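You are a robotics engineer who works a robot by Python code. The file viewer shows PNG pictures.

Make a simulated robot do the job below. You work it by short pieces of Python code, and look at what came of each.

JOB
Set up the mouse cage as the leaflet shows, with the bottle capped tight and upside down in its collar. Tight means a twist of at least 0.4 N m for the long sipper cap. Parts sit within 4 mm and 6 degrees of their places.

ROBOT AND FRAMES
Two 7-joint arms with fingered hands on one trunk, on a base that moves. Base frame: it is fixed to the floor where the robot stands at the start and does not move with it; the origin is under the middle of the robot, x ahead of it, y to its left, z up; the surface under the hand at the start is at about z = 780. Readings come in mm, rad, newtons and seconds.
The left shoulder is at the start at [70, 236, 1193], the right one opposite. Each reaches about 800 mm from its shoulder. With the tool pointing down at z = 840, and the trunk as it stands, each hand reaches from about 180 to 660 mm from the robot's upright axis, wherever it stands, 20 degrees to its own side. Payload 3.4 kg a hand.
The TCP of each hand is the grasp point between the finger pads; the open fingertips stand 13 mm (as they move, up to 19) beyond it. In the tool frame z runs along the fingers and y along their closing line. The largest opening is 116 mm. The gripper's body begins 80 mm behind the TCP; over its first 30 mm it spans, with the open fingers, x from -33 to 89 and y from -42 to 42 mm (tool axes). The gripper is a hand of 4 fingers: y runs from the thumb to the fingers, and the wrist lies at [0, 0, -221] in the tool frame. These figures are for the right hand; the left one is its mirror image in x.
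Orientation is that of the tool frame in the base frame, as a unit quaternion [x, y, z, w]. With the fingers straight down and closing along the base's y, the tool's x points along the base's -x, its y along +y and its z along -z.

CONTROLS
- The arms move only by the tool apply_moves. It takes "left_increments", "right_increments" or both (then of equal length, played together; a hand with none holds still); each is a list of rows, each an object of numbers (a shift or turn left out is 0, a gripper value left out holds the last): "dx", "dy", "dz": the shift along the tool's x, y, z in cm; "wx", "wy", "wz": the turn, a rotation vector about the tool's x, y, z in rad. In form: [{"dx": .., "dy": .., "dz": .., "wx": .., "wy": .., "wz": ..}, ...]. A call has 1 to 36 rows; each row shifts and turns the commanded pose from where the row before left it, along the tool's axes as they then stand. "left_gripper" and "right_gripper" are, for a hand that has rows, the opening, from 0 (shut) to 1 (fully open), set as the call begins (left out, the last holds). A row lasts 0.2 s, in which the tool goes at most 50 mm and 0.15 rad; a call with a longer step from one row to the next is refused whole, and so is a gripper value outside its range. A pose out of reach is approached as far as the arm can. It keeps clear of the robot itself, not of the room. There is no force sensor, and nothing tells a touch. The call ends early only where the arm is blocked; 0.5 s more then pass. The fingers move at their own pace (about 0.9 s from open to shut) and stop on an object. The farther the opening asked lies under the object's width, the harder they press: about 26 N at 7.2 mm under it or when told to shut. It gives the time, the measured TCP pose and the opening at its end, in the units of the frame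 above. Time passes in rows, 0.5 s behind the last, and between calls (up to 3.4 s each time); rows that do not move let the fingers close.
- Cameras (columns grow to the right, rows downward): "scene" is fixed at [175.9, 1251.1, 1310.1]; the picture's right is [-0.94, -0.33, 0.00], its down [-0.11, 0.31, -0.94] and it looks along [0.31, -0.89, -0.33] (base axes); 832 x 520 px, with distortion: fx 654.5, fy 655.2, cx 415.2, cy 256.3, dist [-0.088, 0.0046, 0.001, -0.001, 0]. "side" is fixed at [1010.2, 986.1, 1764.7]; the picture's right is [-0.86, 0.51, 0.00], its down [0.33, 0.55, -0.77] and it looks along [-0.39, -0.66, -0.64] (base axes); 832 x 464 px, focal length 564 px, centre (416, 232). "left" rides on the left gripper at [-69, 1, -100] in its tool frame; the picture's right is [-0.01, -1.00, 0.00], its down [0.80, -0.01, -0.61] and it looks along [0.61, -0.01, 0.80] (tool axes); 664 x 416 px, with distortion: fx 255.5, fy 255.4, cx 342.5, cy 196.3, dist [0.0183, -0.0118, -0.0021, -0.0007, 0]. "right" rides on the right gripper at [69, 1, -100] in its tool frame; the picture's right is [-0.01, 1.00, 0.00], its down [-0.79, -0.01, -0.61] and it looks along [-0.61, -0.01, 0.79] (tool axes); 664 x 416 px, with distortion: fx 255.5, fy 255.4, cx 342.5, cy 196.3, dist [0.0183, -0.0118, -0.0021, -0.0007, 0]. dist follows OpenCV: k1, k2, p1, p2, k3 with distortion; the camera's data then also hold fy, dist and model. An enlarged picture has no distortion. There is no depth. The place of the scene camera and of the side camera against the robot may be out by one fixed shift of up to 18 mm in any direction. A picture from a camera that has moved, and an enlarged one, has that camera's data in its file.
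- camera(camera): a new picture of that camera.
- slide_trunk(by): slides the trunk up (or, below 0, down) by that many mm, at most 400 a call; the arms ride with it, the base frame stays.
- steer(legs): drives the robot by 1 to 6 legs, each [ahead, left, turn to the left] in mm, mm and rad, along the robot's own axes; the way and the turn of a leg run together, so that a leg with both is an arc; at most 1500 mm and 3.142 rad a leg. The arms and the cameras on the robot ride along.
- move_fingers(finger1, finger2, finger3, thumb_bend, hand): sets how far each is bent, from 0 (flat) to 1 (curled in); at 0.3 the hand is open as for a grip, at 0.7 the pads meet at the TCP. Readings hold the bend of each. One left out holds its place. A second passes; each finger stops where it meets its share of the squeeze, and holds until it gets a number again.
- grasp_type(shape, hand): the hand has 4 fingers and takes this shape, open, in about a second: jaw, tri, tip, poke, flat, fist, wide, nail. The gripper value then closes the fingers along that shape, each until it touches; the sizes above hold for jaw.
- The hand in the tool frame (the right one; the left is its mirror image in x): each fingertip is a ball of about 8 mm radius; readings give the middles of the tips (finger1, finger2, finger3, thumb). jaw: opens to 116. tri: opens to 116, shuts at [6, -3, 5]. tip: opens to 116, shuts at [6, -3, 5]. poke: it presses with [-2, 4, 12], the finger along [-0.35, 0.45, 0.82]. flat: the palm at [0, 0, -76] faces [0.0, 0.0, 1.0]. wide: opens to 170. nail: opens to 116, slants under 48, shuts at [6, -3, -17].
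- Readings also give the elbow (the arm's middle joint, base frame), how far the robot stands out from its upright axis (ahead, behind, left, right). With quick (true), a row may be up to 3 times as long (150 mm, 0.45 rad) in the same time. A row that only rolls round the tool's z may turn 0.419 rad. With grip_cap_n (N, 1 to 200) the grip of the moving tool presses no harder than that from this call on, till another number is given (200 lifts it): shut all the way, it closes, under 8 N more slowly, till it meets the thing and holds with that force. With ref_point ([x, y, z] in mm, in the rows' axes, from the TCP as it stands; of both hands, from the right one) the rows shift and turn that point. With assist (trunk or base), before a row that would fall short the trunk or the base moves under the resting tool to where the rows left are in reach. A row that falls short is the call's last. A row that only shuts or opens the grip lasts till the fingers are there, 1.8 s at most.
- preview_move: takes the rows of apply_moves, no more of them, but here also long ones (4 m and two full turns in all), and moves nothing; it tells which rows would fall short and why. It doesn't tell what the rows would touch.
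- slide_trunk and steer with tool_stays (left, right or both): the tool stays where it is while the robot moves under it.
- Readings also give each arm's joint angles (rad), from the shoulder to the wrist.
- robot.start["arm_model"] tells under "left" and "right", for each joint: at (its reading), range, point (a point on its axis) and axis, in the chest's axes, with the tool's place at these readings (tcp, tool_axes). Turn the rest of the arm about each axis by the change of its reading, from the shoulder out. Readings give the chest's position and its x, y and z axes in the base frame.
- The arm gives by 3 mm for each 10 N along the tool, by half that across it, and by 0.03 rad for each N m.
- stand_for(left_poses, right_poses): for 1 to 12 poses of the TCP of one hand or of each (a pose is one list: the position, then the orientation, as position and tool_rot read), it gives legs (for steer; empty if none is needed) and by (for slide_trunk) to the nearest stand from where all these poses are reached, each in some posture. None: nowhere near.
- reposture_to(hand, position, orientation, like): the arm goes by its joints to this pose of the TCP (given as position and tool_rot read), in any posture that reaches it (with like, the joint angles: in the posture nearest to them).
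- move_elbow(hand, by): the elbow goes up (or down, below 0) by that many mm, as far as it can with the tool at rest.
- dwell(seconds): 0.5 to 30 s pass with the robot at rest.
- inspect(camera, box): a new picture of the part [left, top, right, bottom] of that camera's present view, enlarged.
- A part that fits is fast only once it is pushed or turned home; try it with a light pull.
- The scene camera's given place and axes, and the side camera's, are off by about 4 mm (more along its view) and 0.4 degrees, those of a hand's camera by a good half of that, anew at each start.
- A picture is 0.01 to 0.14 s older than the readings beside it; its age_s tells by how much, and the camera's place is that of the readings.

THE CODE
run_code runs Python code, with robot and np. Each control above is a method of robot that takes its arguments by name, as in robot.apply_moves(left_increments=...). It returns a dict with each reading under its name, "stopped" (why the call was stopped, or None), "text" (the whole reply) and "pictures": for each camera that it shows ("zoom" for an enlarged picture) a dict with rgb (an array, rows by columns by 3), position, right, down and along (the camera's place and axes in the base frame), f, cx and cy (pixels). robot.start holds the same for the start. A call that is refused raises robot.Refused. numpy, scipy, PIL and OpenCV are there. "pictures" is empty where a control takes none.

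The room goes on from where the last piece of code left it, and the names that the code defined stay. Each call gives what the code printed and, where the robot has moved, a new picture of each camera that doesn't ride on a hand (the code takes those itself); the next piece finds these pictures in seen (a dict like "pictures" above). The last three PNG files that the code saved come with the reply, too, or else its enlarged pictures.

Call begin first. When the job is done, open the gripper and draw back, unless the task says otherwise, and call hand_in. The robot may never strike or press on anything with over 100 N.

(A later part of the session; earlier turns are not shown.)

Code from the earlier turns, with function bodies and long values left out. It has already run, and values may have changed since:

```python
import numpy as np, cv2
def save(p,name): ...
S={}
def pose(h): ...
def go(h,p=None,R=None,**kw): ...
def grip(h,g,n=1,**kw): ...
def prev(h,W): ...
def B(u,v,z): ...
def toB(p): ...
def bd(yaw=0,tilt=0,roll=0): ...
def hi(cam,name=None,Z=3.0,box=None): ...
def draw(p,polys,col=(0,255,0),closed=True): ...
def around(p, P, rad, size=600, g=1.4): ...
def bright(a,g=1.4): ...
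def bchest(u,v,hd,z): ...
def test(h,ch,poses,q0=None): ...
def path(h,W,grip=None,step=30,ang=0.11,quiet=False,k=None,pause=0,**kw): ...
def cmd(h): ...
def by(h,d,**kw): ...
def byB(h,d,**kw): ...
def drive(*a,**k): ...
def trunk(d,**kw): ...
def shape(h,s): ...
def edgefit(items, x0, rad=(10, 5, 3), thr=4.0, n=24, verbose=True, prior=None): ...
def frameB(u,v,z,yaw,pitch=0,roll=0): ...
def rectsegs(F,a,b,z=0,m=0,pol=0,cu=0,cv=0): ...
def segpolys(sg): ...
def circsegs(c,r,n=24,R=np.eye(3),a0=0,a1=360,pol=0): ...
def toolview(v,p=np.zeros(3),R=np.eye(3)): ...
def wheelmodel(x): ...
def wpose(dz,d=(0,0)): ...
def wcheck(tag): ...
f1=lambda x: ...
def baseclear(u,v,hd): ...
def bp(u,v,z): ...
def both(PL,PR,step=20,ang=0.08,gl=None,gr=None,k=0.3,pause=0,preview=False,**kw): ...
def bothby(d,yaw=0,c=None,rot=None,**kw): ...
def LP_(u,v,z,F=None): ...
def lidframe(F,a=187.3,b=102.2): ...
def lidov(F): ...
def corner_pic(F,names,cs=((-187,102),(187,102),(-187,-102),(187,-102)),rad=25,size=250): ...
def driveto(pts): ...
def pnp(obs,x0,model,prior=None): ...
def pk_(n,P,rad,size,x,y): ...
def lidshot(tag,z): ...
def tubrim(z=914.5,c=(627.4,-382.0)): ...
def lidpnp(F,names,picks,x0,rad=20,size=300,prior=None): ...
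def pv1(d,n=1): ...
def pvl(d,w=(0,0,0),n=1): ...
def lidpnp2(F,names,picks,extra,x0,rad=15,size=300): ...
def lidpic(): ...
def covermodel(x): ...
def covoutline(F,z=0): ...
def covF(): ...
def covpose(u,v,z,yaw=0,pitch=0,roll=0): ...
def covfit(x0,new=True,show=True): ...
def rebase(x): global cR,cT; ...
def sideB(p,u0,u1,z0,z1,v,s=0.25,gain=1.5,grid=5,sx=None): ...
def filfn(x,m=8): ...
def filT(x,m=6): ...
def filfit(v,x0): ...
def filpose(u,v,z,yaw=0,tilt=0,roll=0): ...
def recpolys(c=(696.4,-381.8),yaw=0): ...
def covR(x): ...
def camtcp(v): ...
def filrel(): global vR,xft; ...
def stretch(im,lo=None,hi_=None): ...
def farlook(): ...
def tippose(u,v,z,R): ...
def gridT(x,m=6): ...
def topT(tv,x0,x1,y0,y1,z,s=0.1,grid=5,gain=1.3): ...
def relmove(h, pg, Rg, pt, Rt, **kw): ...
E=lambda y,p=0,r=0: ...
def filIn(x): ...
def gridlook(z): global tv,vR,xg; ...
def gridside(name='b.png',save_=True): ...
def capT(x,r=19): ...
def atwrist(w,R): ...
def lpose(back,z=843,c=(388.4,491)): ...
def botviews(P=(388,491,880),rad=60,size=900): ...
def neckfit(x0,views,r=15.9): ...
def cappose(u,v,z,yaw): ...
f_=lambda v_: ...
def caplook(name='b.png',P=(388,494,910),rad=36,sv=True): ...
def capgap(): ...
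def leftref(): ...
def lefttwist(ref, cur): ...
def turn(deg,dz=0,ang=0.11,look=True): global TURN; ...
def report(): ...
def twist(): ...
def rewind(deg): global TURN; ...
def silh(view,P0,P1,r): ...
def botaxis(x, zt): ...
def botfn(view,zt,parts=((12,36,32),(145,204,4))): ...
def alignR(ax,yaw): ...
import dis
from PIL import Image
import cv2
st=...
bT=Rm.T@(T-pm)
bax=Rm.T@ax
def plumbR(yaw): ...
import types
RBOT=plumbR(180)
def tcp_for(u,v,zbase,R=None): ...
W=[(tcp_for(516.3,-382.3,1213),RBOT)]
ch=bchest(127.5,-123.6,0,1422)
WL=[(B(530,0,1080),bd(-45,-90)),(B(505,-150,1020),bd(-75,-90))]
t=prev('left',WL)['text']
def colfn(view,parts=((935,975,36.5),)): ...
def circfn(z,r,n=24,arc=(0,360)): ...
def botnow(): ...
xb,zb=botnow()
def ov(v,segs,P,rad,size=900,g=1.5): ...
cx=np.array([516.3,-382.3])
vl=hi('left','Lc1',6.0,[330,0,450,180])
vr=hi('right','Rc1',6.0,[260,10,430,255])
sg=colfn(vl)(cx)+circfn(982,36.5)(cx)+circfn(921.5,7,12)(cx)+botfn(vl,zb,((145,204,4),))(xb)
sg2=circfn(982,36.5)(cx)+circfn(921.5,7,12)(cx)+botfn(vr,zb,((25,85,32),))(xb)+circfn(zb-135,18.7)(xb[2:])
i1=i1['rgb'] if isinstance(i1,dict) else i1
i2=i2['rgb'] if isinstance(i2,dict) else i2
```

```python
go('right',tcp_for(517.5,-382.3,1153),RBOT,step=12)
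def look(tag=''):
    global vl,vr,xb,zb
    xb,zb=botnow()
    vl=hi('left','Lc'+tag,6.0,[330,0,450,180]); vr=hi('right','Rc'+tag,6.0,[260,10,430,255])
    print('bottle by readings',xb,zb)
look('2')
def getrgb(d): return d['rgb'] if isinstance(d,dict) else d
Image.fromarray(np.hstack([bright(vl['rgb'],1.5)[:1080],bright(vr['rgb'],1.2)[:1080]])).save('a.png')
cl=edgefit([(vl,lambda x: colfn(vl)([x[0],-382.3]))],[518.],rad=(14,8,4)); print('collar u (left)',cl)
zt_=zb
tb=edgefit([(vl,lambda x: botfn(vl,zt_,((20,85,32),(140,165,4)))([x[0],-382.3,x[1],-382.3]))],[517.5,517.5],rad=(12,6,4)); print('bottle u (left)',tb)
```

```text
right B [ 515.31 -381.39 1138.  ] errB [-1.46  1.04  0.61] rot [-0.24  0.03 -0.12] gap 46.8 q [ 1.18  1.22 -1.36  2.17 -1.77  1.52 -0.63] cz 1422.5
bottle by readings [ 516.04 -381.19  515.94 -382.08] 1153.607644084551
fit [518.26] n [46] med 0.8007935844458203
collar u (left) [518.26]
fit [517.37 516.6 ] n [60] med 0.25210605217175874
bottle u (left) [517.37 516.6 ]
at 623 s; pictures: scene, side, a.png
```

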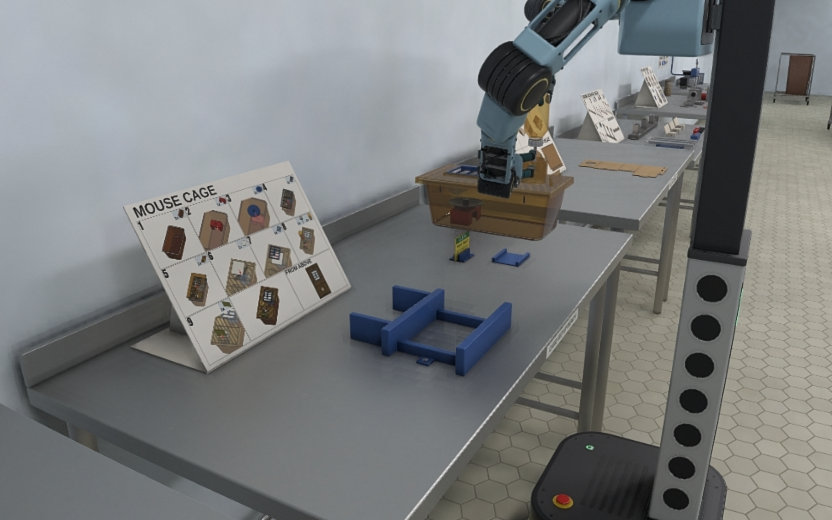

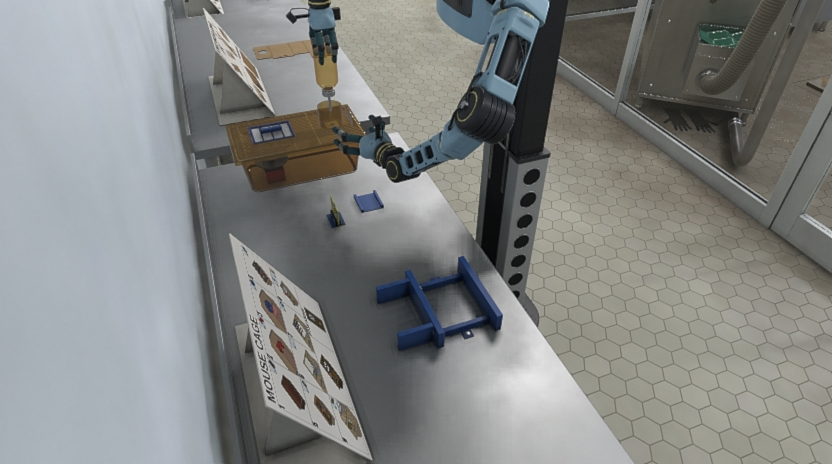

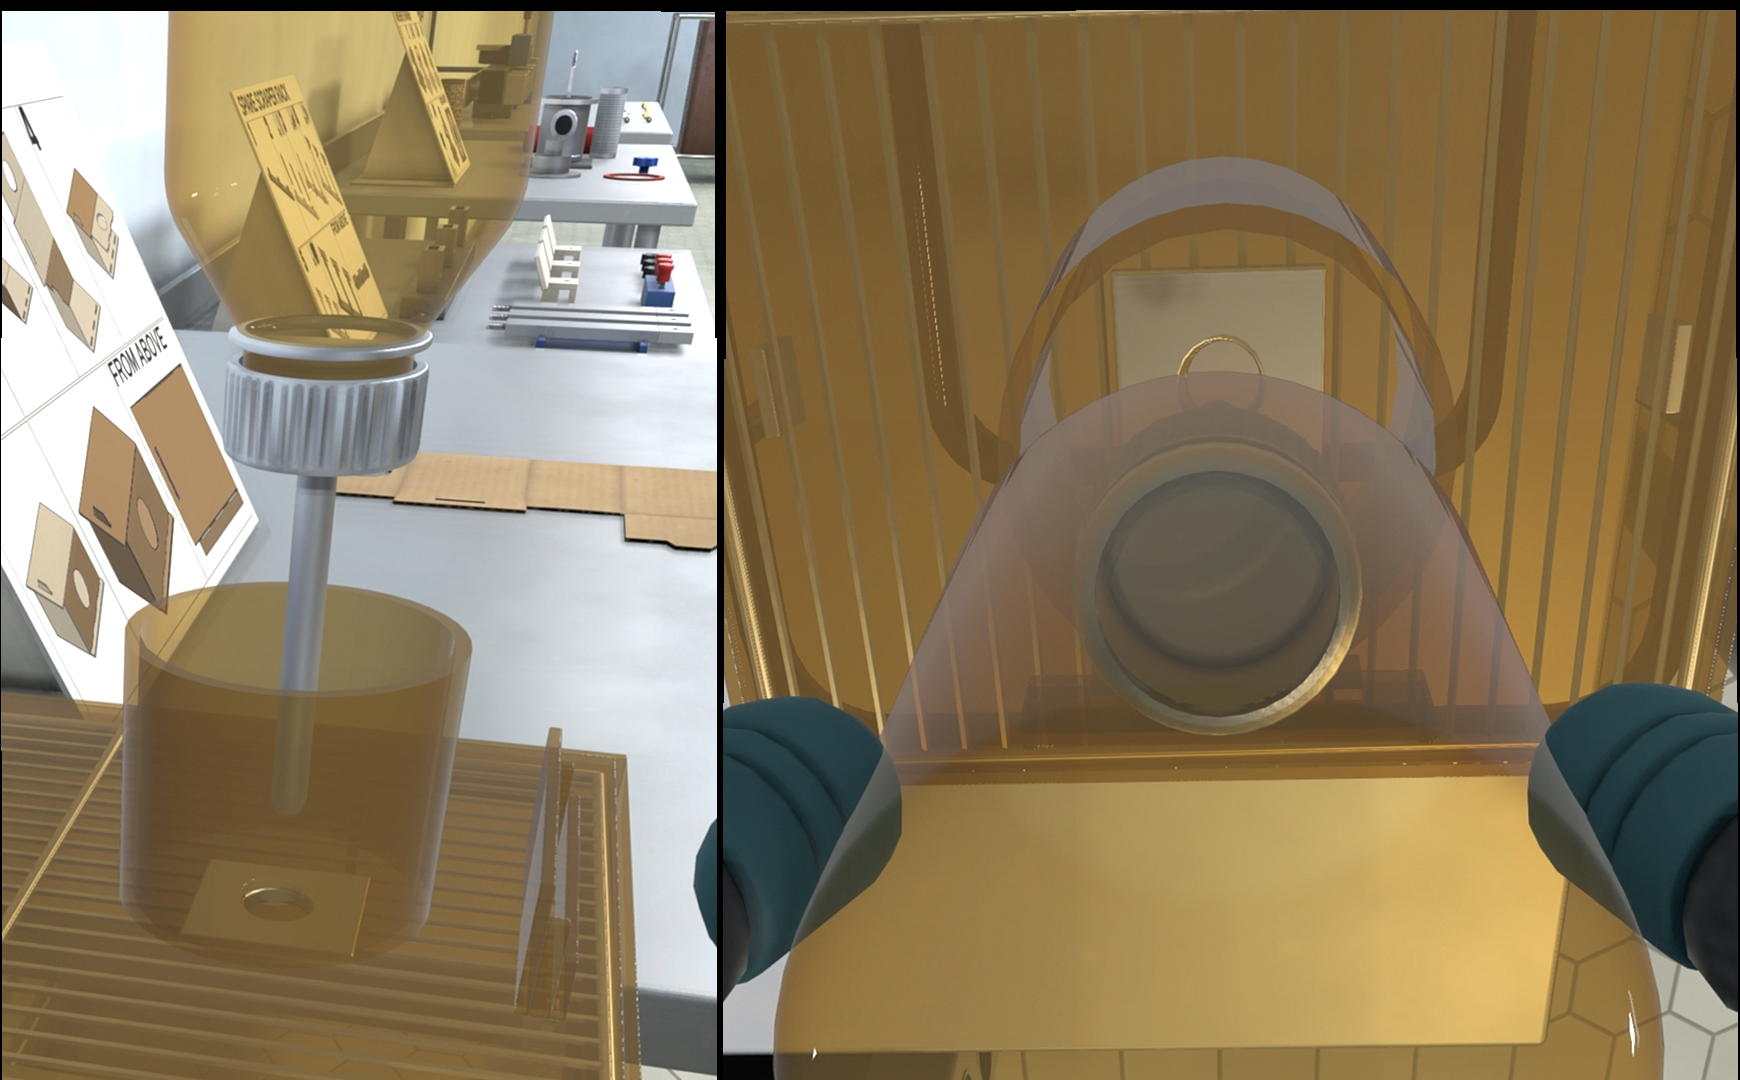

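```python
byB('right',(1.4,-1.0,-12),step=6,k=0)
byB('right',(0,0,-25),step=6,k=0)
look('3')
Image.fromarray(np.hstack([bright(vl['rgb'],1.5)[:1080],bright(vr['rgb'],1.2)[:1080]])).save('a.png')
cl=edgefit([(vl,lambda x: colfn(vl)([x[0],-382.3]))],[518.],rad=(14,8,4)); print('collar u (left)',cl)
zt_=zb
tb=edgefit([(vl,lambda x: botfn(vl,zt_,((40,85,32),))([x[0],-382.3,x[0],-382.3]))],[517.5],rad=(12,6,4)); print('bottle u (left)',tb)
print(S['right_fingertips'])
```

```text
right B [ 517.08 -384.25 1127.2 ] errB [-0.36 -1.33  1.5 ] rot [-0.12  0.01 -0.06] gap 46.8 q [ 1.16  1.22 -1.37  2.16 -1.79  1.5  -0.64] cz 1422.5
right B [ 516.41 -383.24 1101.7 ] errB [-1.03 -0.33  1.  ] rot [-0.12  0.01 -0.06] gap 46.8 q [ 1.11  1.2  -1.4   2.13 -1.85  1.45 -0.64] cz 1422.5
bottle by readings [ 517.15 -383.04  517.05 -383.93] 1117.3076440845512
fit [518.25] n [47] med 0.5589692820122077
collar u (left) [518.25]
fit [518.01] n [40] med 0.26008834040209206
bottle u (left) [518.01]
[[18.6, 31.6, 3.7], [-19.1, 29.2, 4.0], [-18.5, -30.1, 3.7], [17.5, -32.7, 3.9]]
at 626 s; pictures: scene, side, a.png
```

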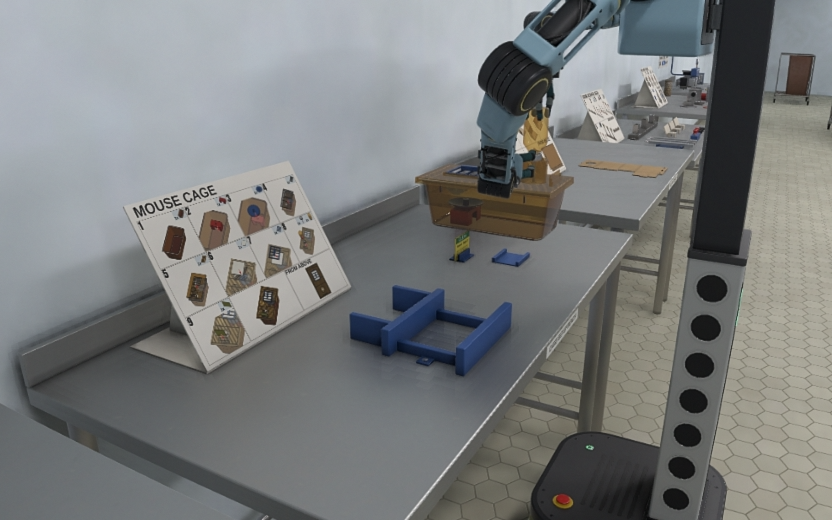

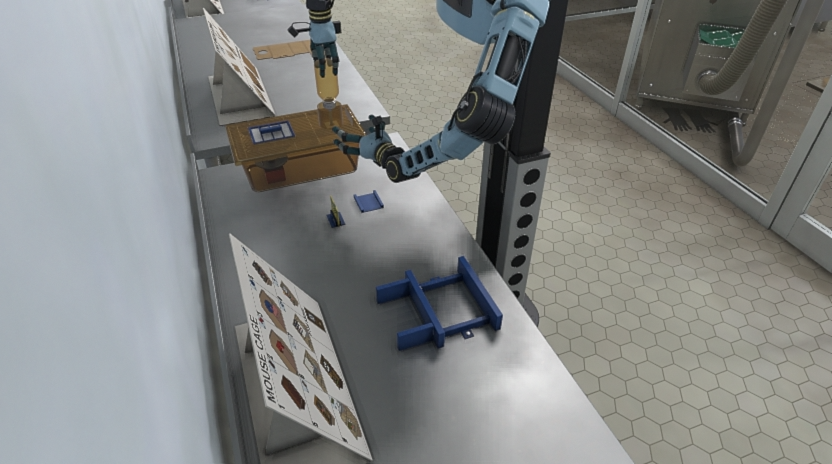

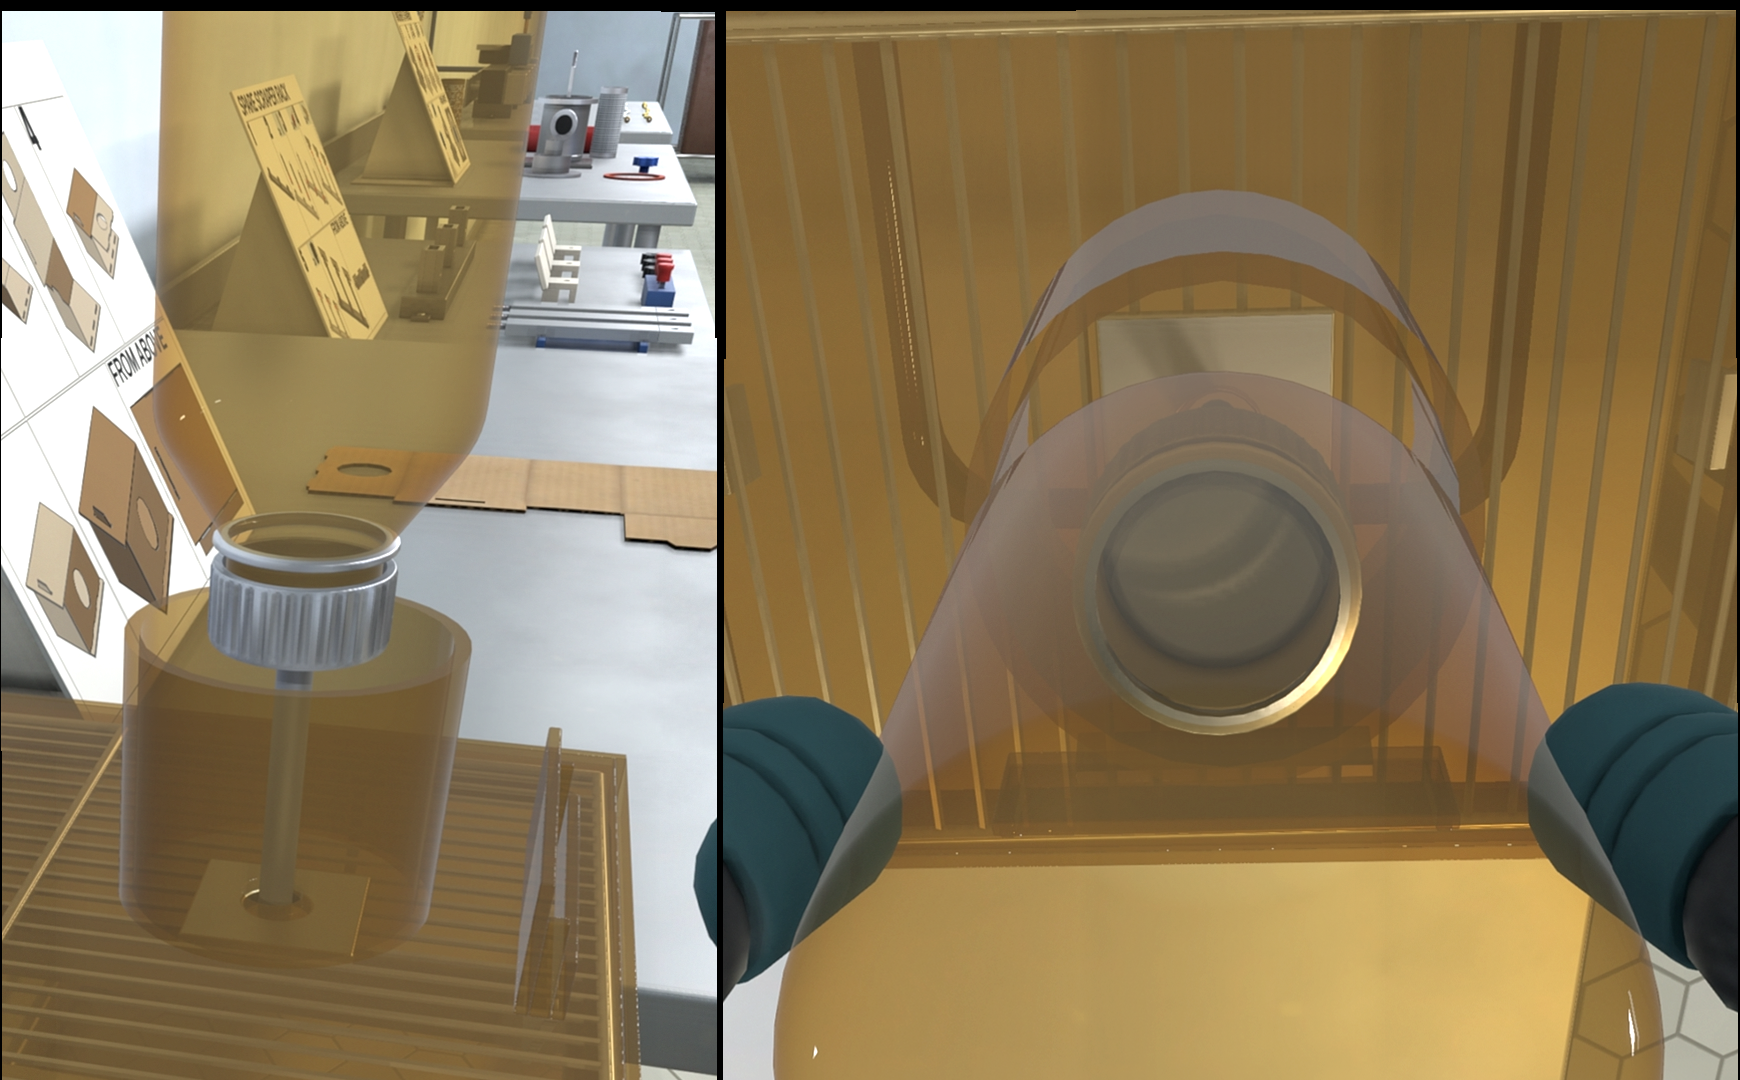

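```python
byB('right',(0.3,-0.5,-40),step=6,k=0)
look('4')
Image.fromarray(np.hstack([bright(vl['rgb'],1.5)[:1080],bright(vr['rgb'],1.2)[:1080]])).save('a.png')
cl=edgefit([(vl,lambda x: colfn(vl)([x[0],-382.3]))],[518.],rad=(14,8,4)); print('collar u (left)',cl)
zt_=zb
tb=edgefit([(vl,lambda x: botfn(vl,zt_,((35,70,32),))([x[0],-382.3,x[0],-382.3]))],[517.5],rad=(12,6,4)); print('bottle u (left)',tb)
print(S['right_fingertips'])
```

```text
right B [ 516.77 -382.98 1059.7 ] errB [-0.96  0.43 -1.  ] rot [-0.12  0.01 -0.06] gap 46.4 q [ 1.06  1.17 -1.47  2.06 -1.93  1.35 -0.64] cz 1425.3
bottle by readings [ 517.51 -382.78  517.41 -383.67] 1075.3076440845512
fit [518.21] n [47] med 0.8166727103322279
collar u (left) [518.21]
fit [518.45] n [37] med 0.3092839518312732
bottle u (left) [518.45]
[[18.6, 31.6, 3.7], [-19.1, 29.2, 4.0], [-18.5, -30.1, 3.7], [18.7, -31.5, 3.4]]
at 628 s; pictures: scene, side, a.png
```

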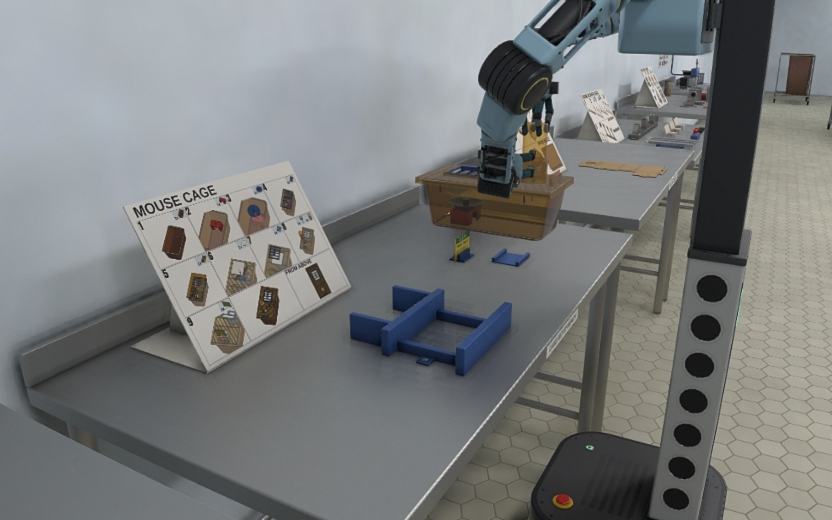

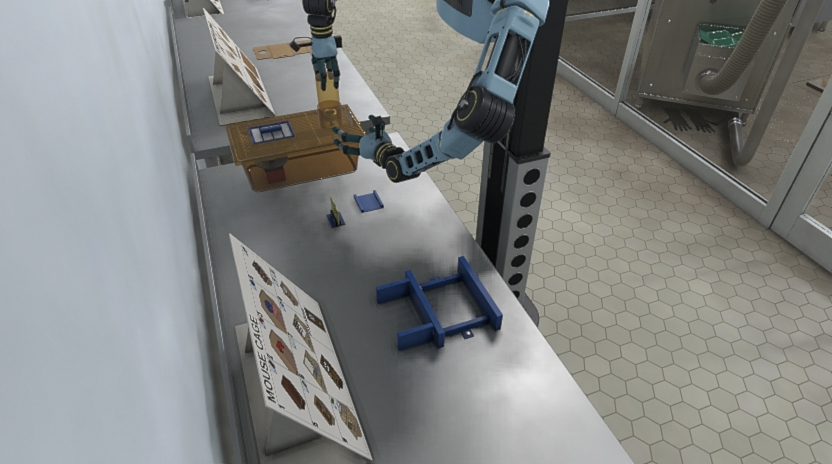

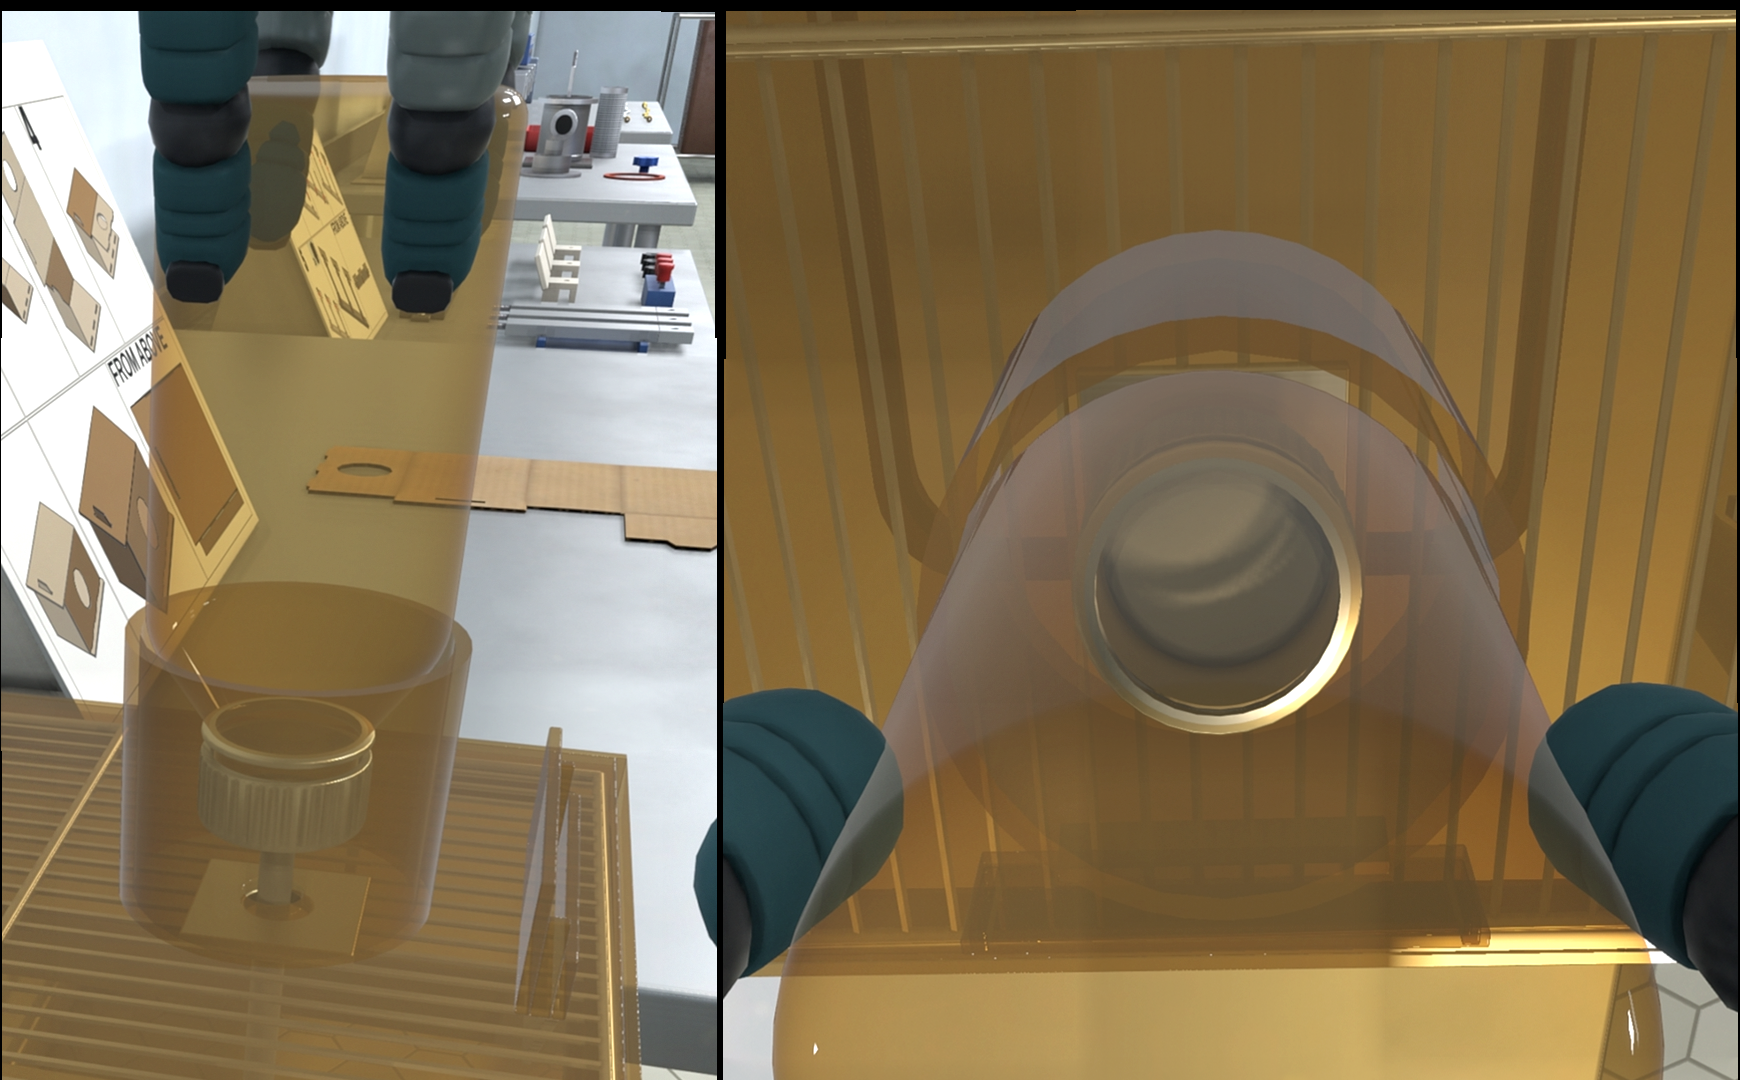

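```python
def ringrow(v,tmpl=None):
    g=cv2.cvtColor(v['rgb'],cv2.COLOR_RGB2GRAY).astype(np.float32)
    return g
g0=ringrow(vl); tm=g0[690:790,195:385]
def track():
    v=hi('left','Ltr',6.0,[330,0,450,180]); g=ringrow(v)
    m=cv2.matchTemplate(g[650:950,160:420],tm,cv2.TM_CCOEFF_NORMED); j,i=np.unravel_index(m.argmax(),m.shape)
    return (i+160-195,j+650-690,round(float(m.max()),2)),v
for d in (-8,-5,-2.5,-2.5,-2):
    byB('right',(0,0,d),step=3,k=0,quiet=True)
    t,v=track(); print(d,'cmd z',round(cmd('right')[0][2],1),'meas',toB(pose('right')[0]).round(1),t,S['right_finger_gap'])
Image.fromarray(bright(v['rgb'],1.6)).save('a.png')
```

```text
-8 cmd z 1052.7 meas [ 516.2 -383.4 1054.3] (np.int64(-4), np.int64(34), 0.91) 46.4
-5 cmd z 1047.7 meas [ 516.7 -383.7 1048.5] (np.int64(-5), np.int64(56), 0.87) 46.4
-2.5 cmd z 1045.2 meas [ 517.8 -382.2 1044.6] (np.int64(-10), np.int64(69), 0.83) 46.4
-2.5 cmd z 1042.7 meas [ 515.5 -382.9 1043.5] (np.int64(-9), np.int64(77), 0.82) 46.4
-2 cmd z 1040.7 meas [ 516.5 -382.8 1042.6] (np.int64(-11), np.int64(81), 0.8) 46.8
at 634 s; pictures: scene, side, a.png
```

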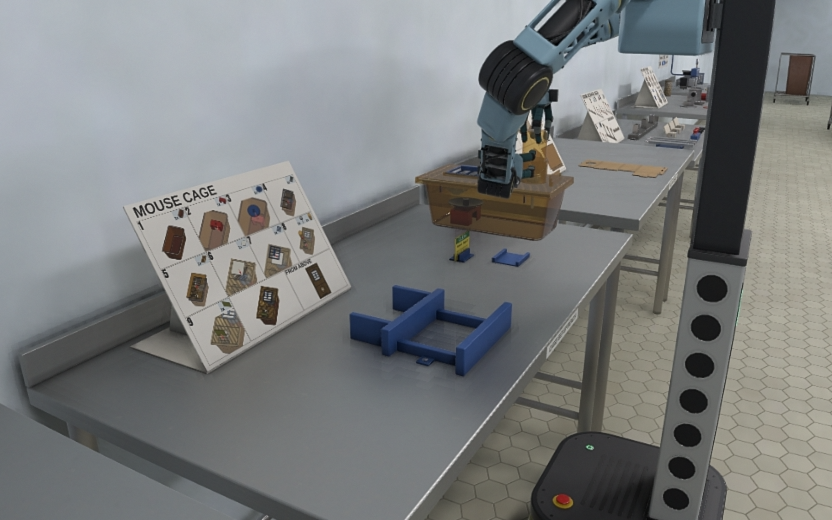

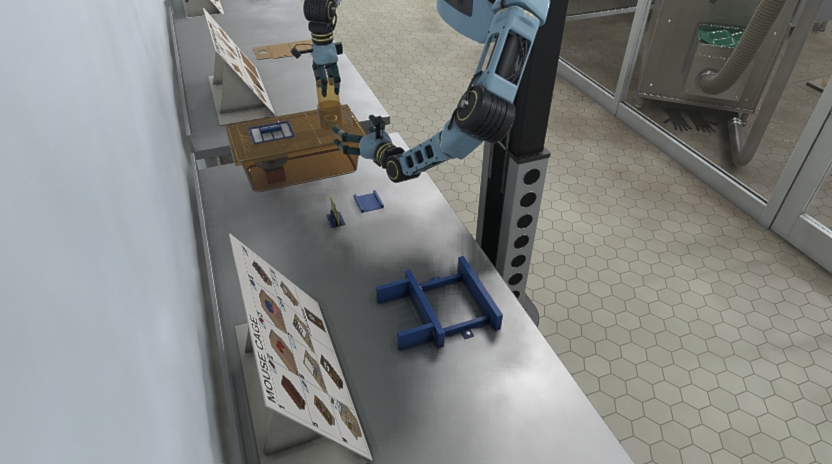

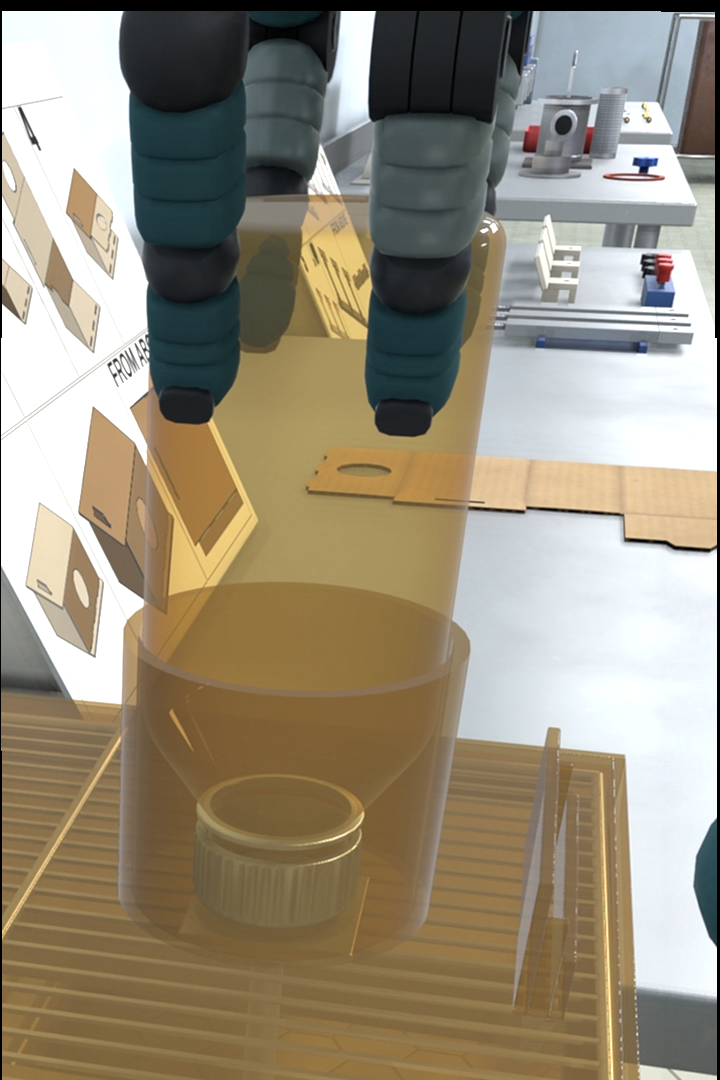

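```python
for d in (-2,):
    byB('right',(0,0,d),step=3,k=0,quiet=True)
    t,v=track(); print(d,'cmd z',round(cmd('right')[0][2],1),'meas',toB(pose('right')[0]).round(1),t,S['right_finger_gap'])
Image.fromarray(bright(v['rgb'],1.6)).save('a.png')
```

```text
-2 cmd z 1038.7 meas [ 516.4 -382.6 1042.4] (np.int64(-11), np.int64(81), 0.8) 46.8
at 635 s; pictures: scene, side, a.png
```

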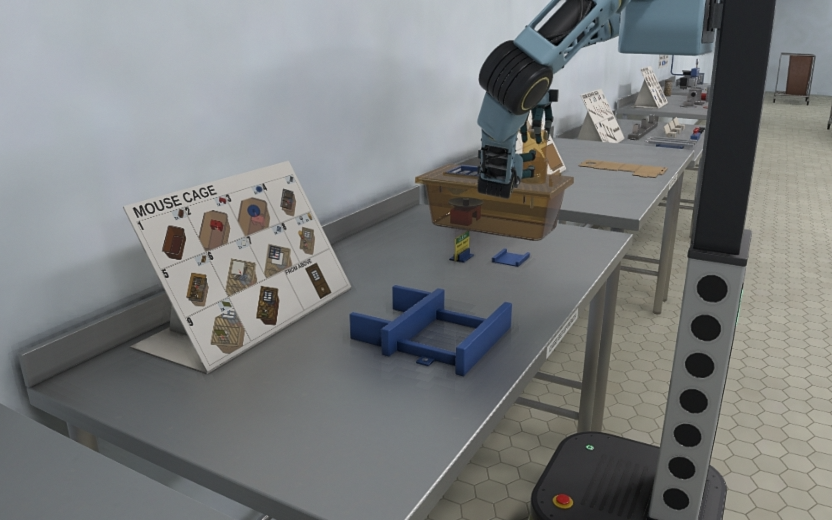

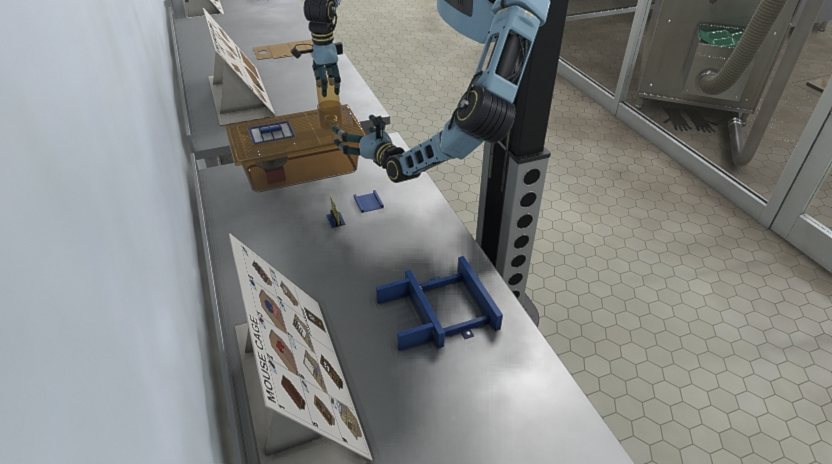

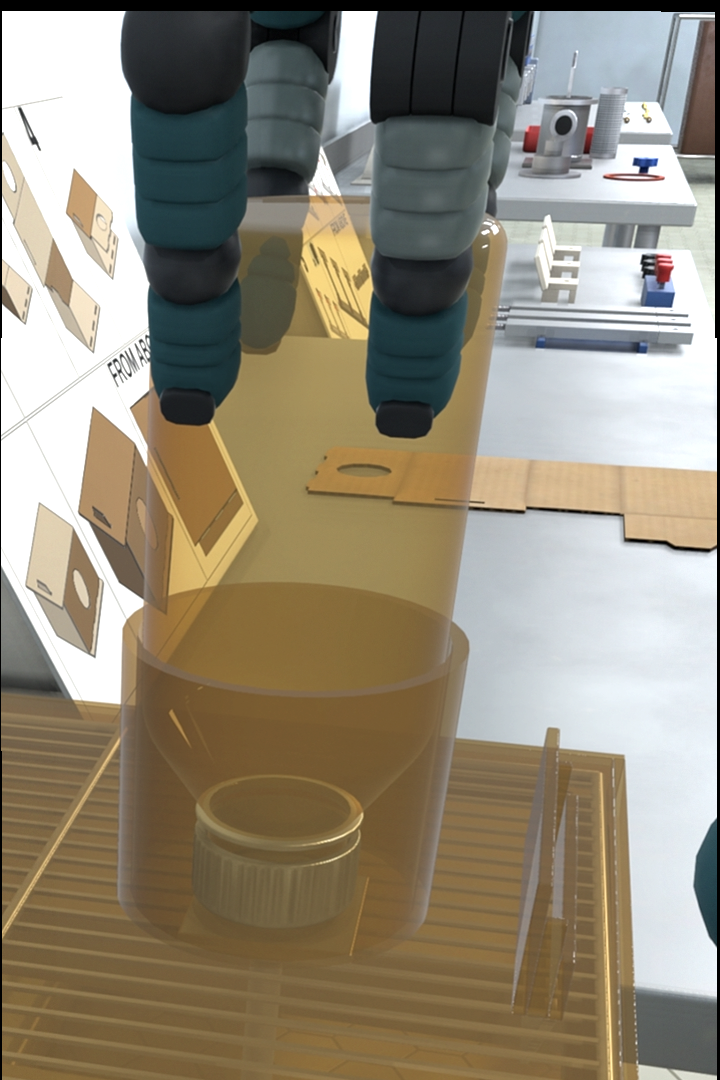

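```python
byB('right',(0,0,3),step=3,k=0,quiet=True)
grip('right',0.72,5)
print(S['right_finger_gap'])
t,v=track(); print(t)
byB('right',(0,0,70),step=12,k=0)
t,v=track(); print(t)
vr=hi('right','Rc5',3.0)
Image.fromarray(bright(v['rgb'],1.4)).save('a.png'); save(vr,'b.png')
```

```text
Traceback (most recent call last):
  File "code197", line 2, in <module>
    grip('right',0.72,5)
    ~~~~^^^^^^^^^^^^^^^^
TypeError: 'tuple' object is not callable
at 637 s; pictures: scene, side
```

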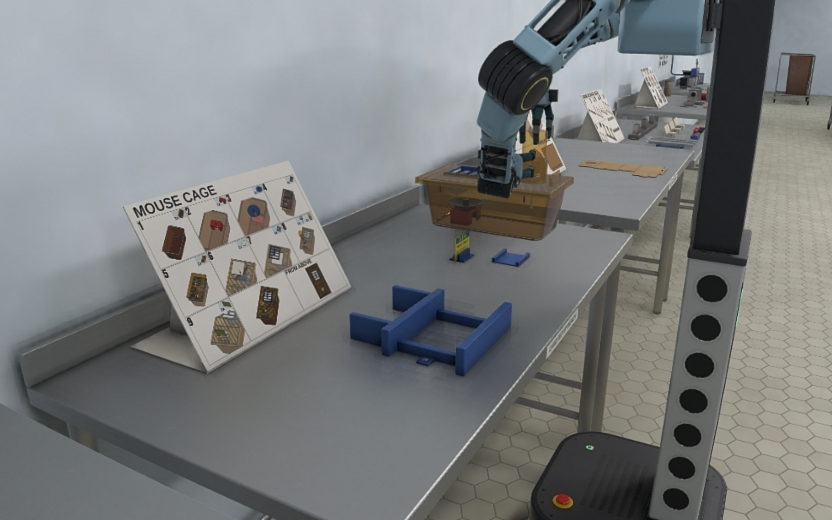

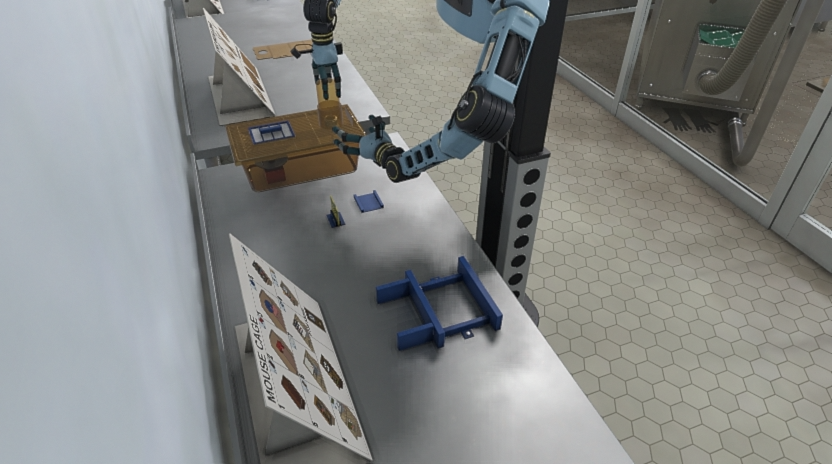

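```python
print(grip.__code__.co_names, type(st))
print(S['right_finger_gap'],toB(pose('right')[0]))
def st(h):
    p_,R_=pose(h); print(h,'B',toB(p_).round(1),'gap',S[h+'_finger_gap'],'q',np.round(S[h+'_joint angles'],2),'bend',S[h+'_bend'],'chestz',S['chest position'][2])
# any other helper names shadowed?
bad_=[]
for n_,f_ in list(globals().items()):
    if isinstance(f_,types.FunctionType) and f_.__code__.co_filename.startswith('code'):
        ins=list(dis.get_instructions(f_))
        for i_ in ins:
            if i_.opname=='LOAD_GLOBAL' and 'NULL' in i_.argrepr:
                nm=i_.argval
                if nm in globals() and not callable(globals()[nm]) and not isinstance(globals()[nm],types.ModuleType) and nm!='robot': bad_.append((n_,nm))
print(sorted(set(bad_)))
```

```text
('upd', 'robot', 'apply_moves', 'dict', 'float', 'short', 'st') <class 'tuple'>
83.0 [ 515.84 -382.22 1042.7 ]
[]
at 637 s; pictures: none, as the robot has not moved
```

```python
t_,v=track(); print(t_)
byB('right',(0,0,70),step=12,k=0)
t_,v=track(); print(t_)
vr=hi('right','Rc5',3.0)
Image.fromarray(bright(v['rgb'],1.4)).save('a.png'); save(vr,'b.png')
```

```text
(np.int64(-14), np.int64(82), 0.81)
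right B [ 516.66 -382.9  1111.7 ] errB [-1.08  0.52  0.  ] rot [-0.23 -0.11 -0.06] gap 83.0 q [ 1.13  1.21 -1.39  2.14 -1.83  1.46 -0.64] cz 1424.5
(np.int64(-14), np.int64(82), 0.82)
at 639 s; pictures: scene, side, a.png, b.png
```

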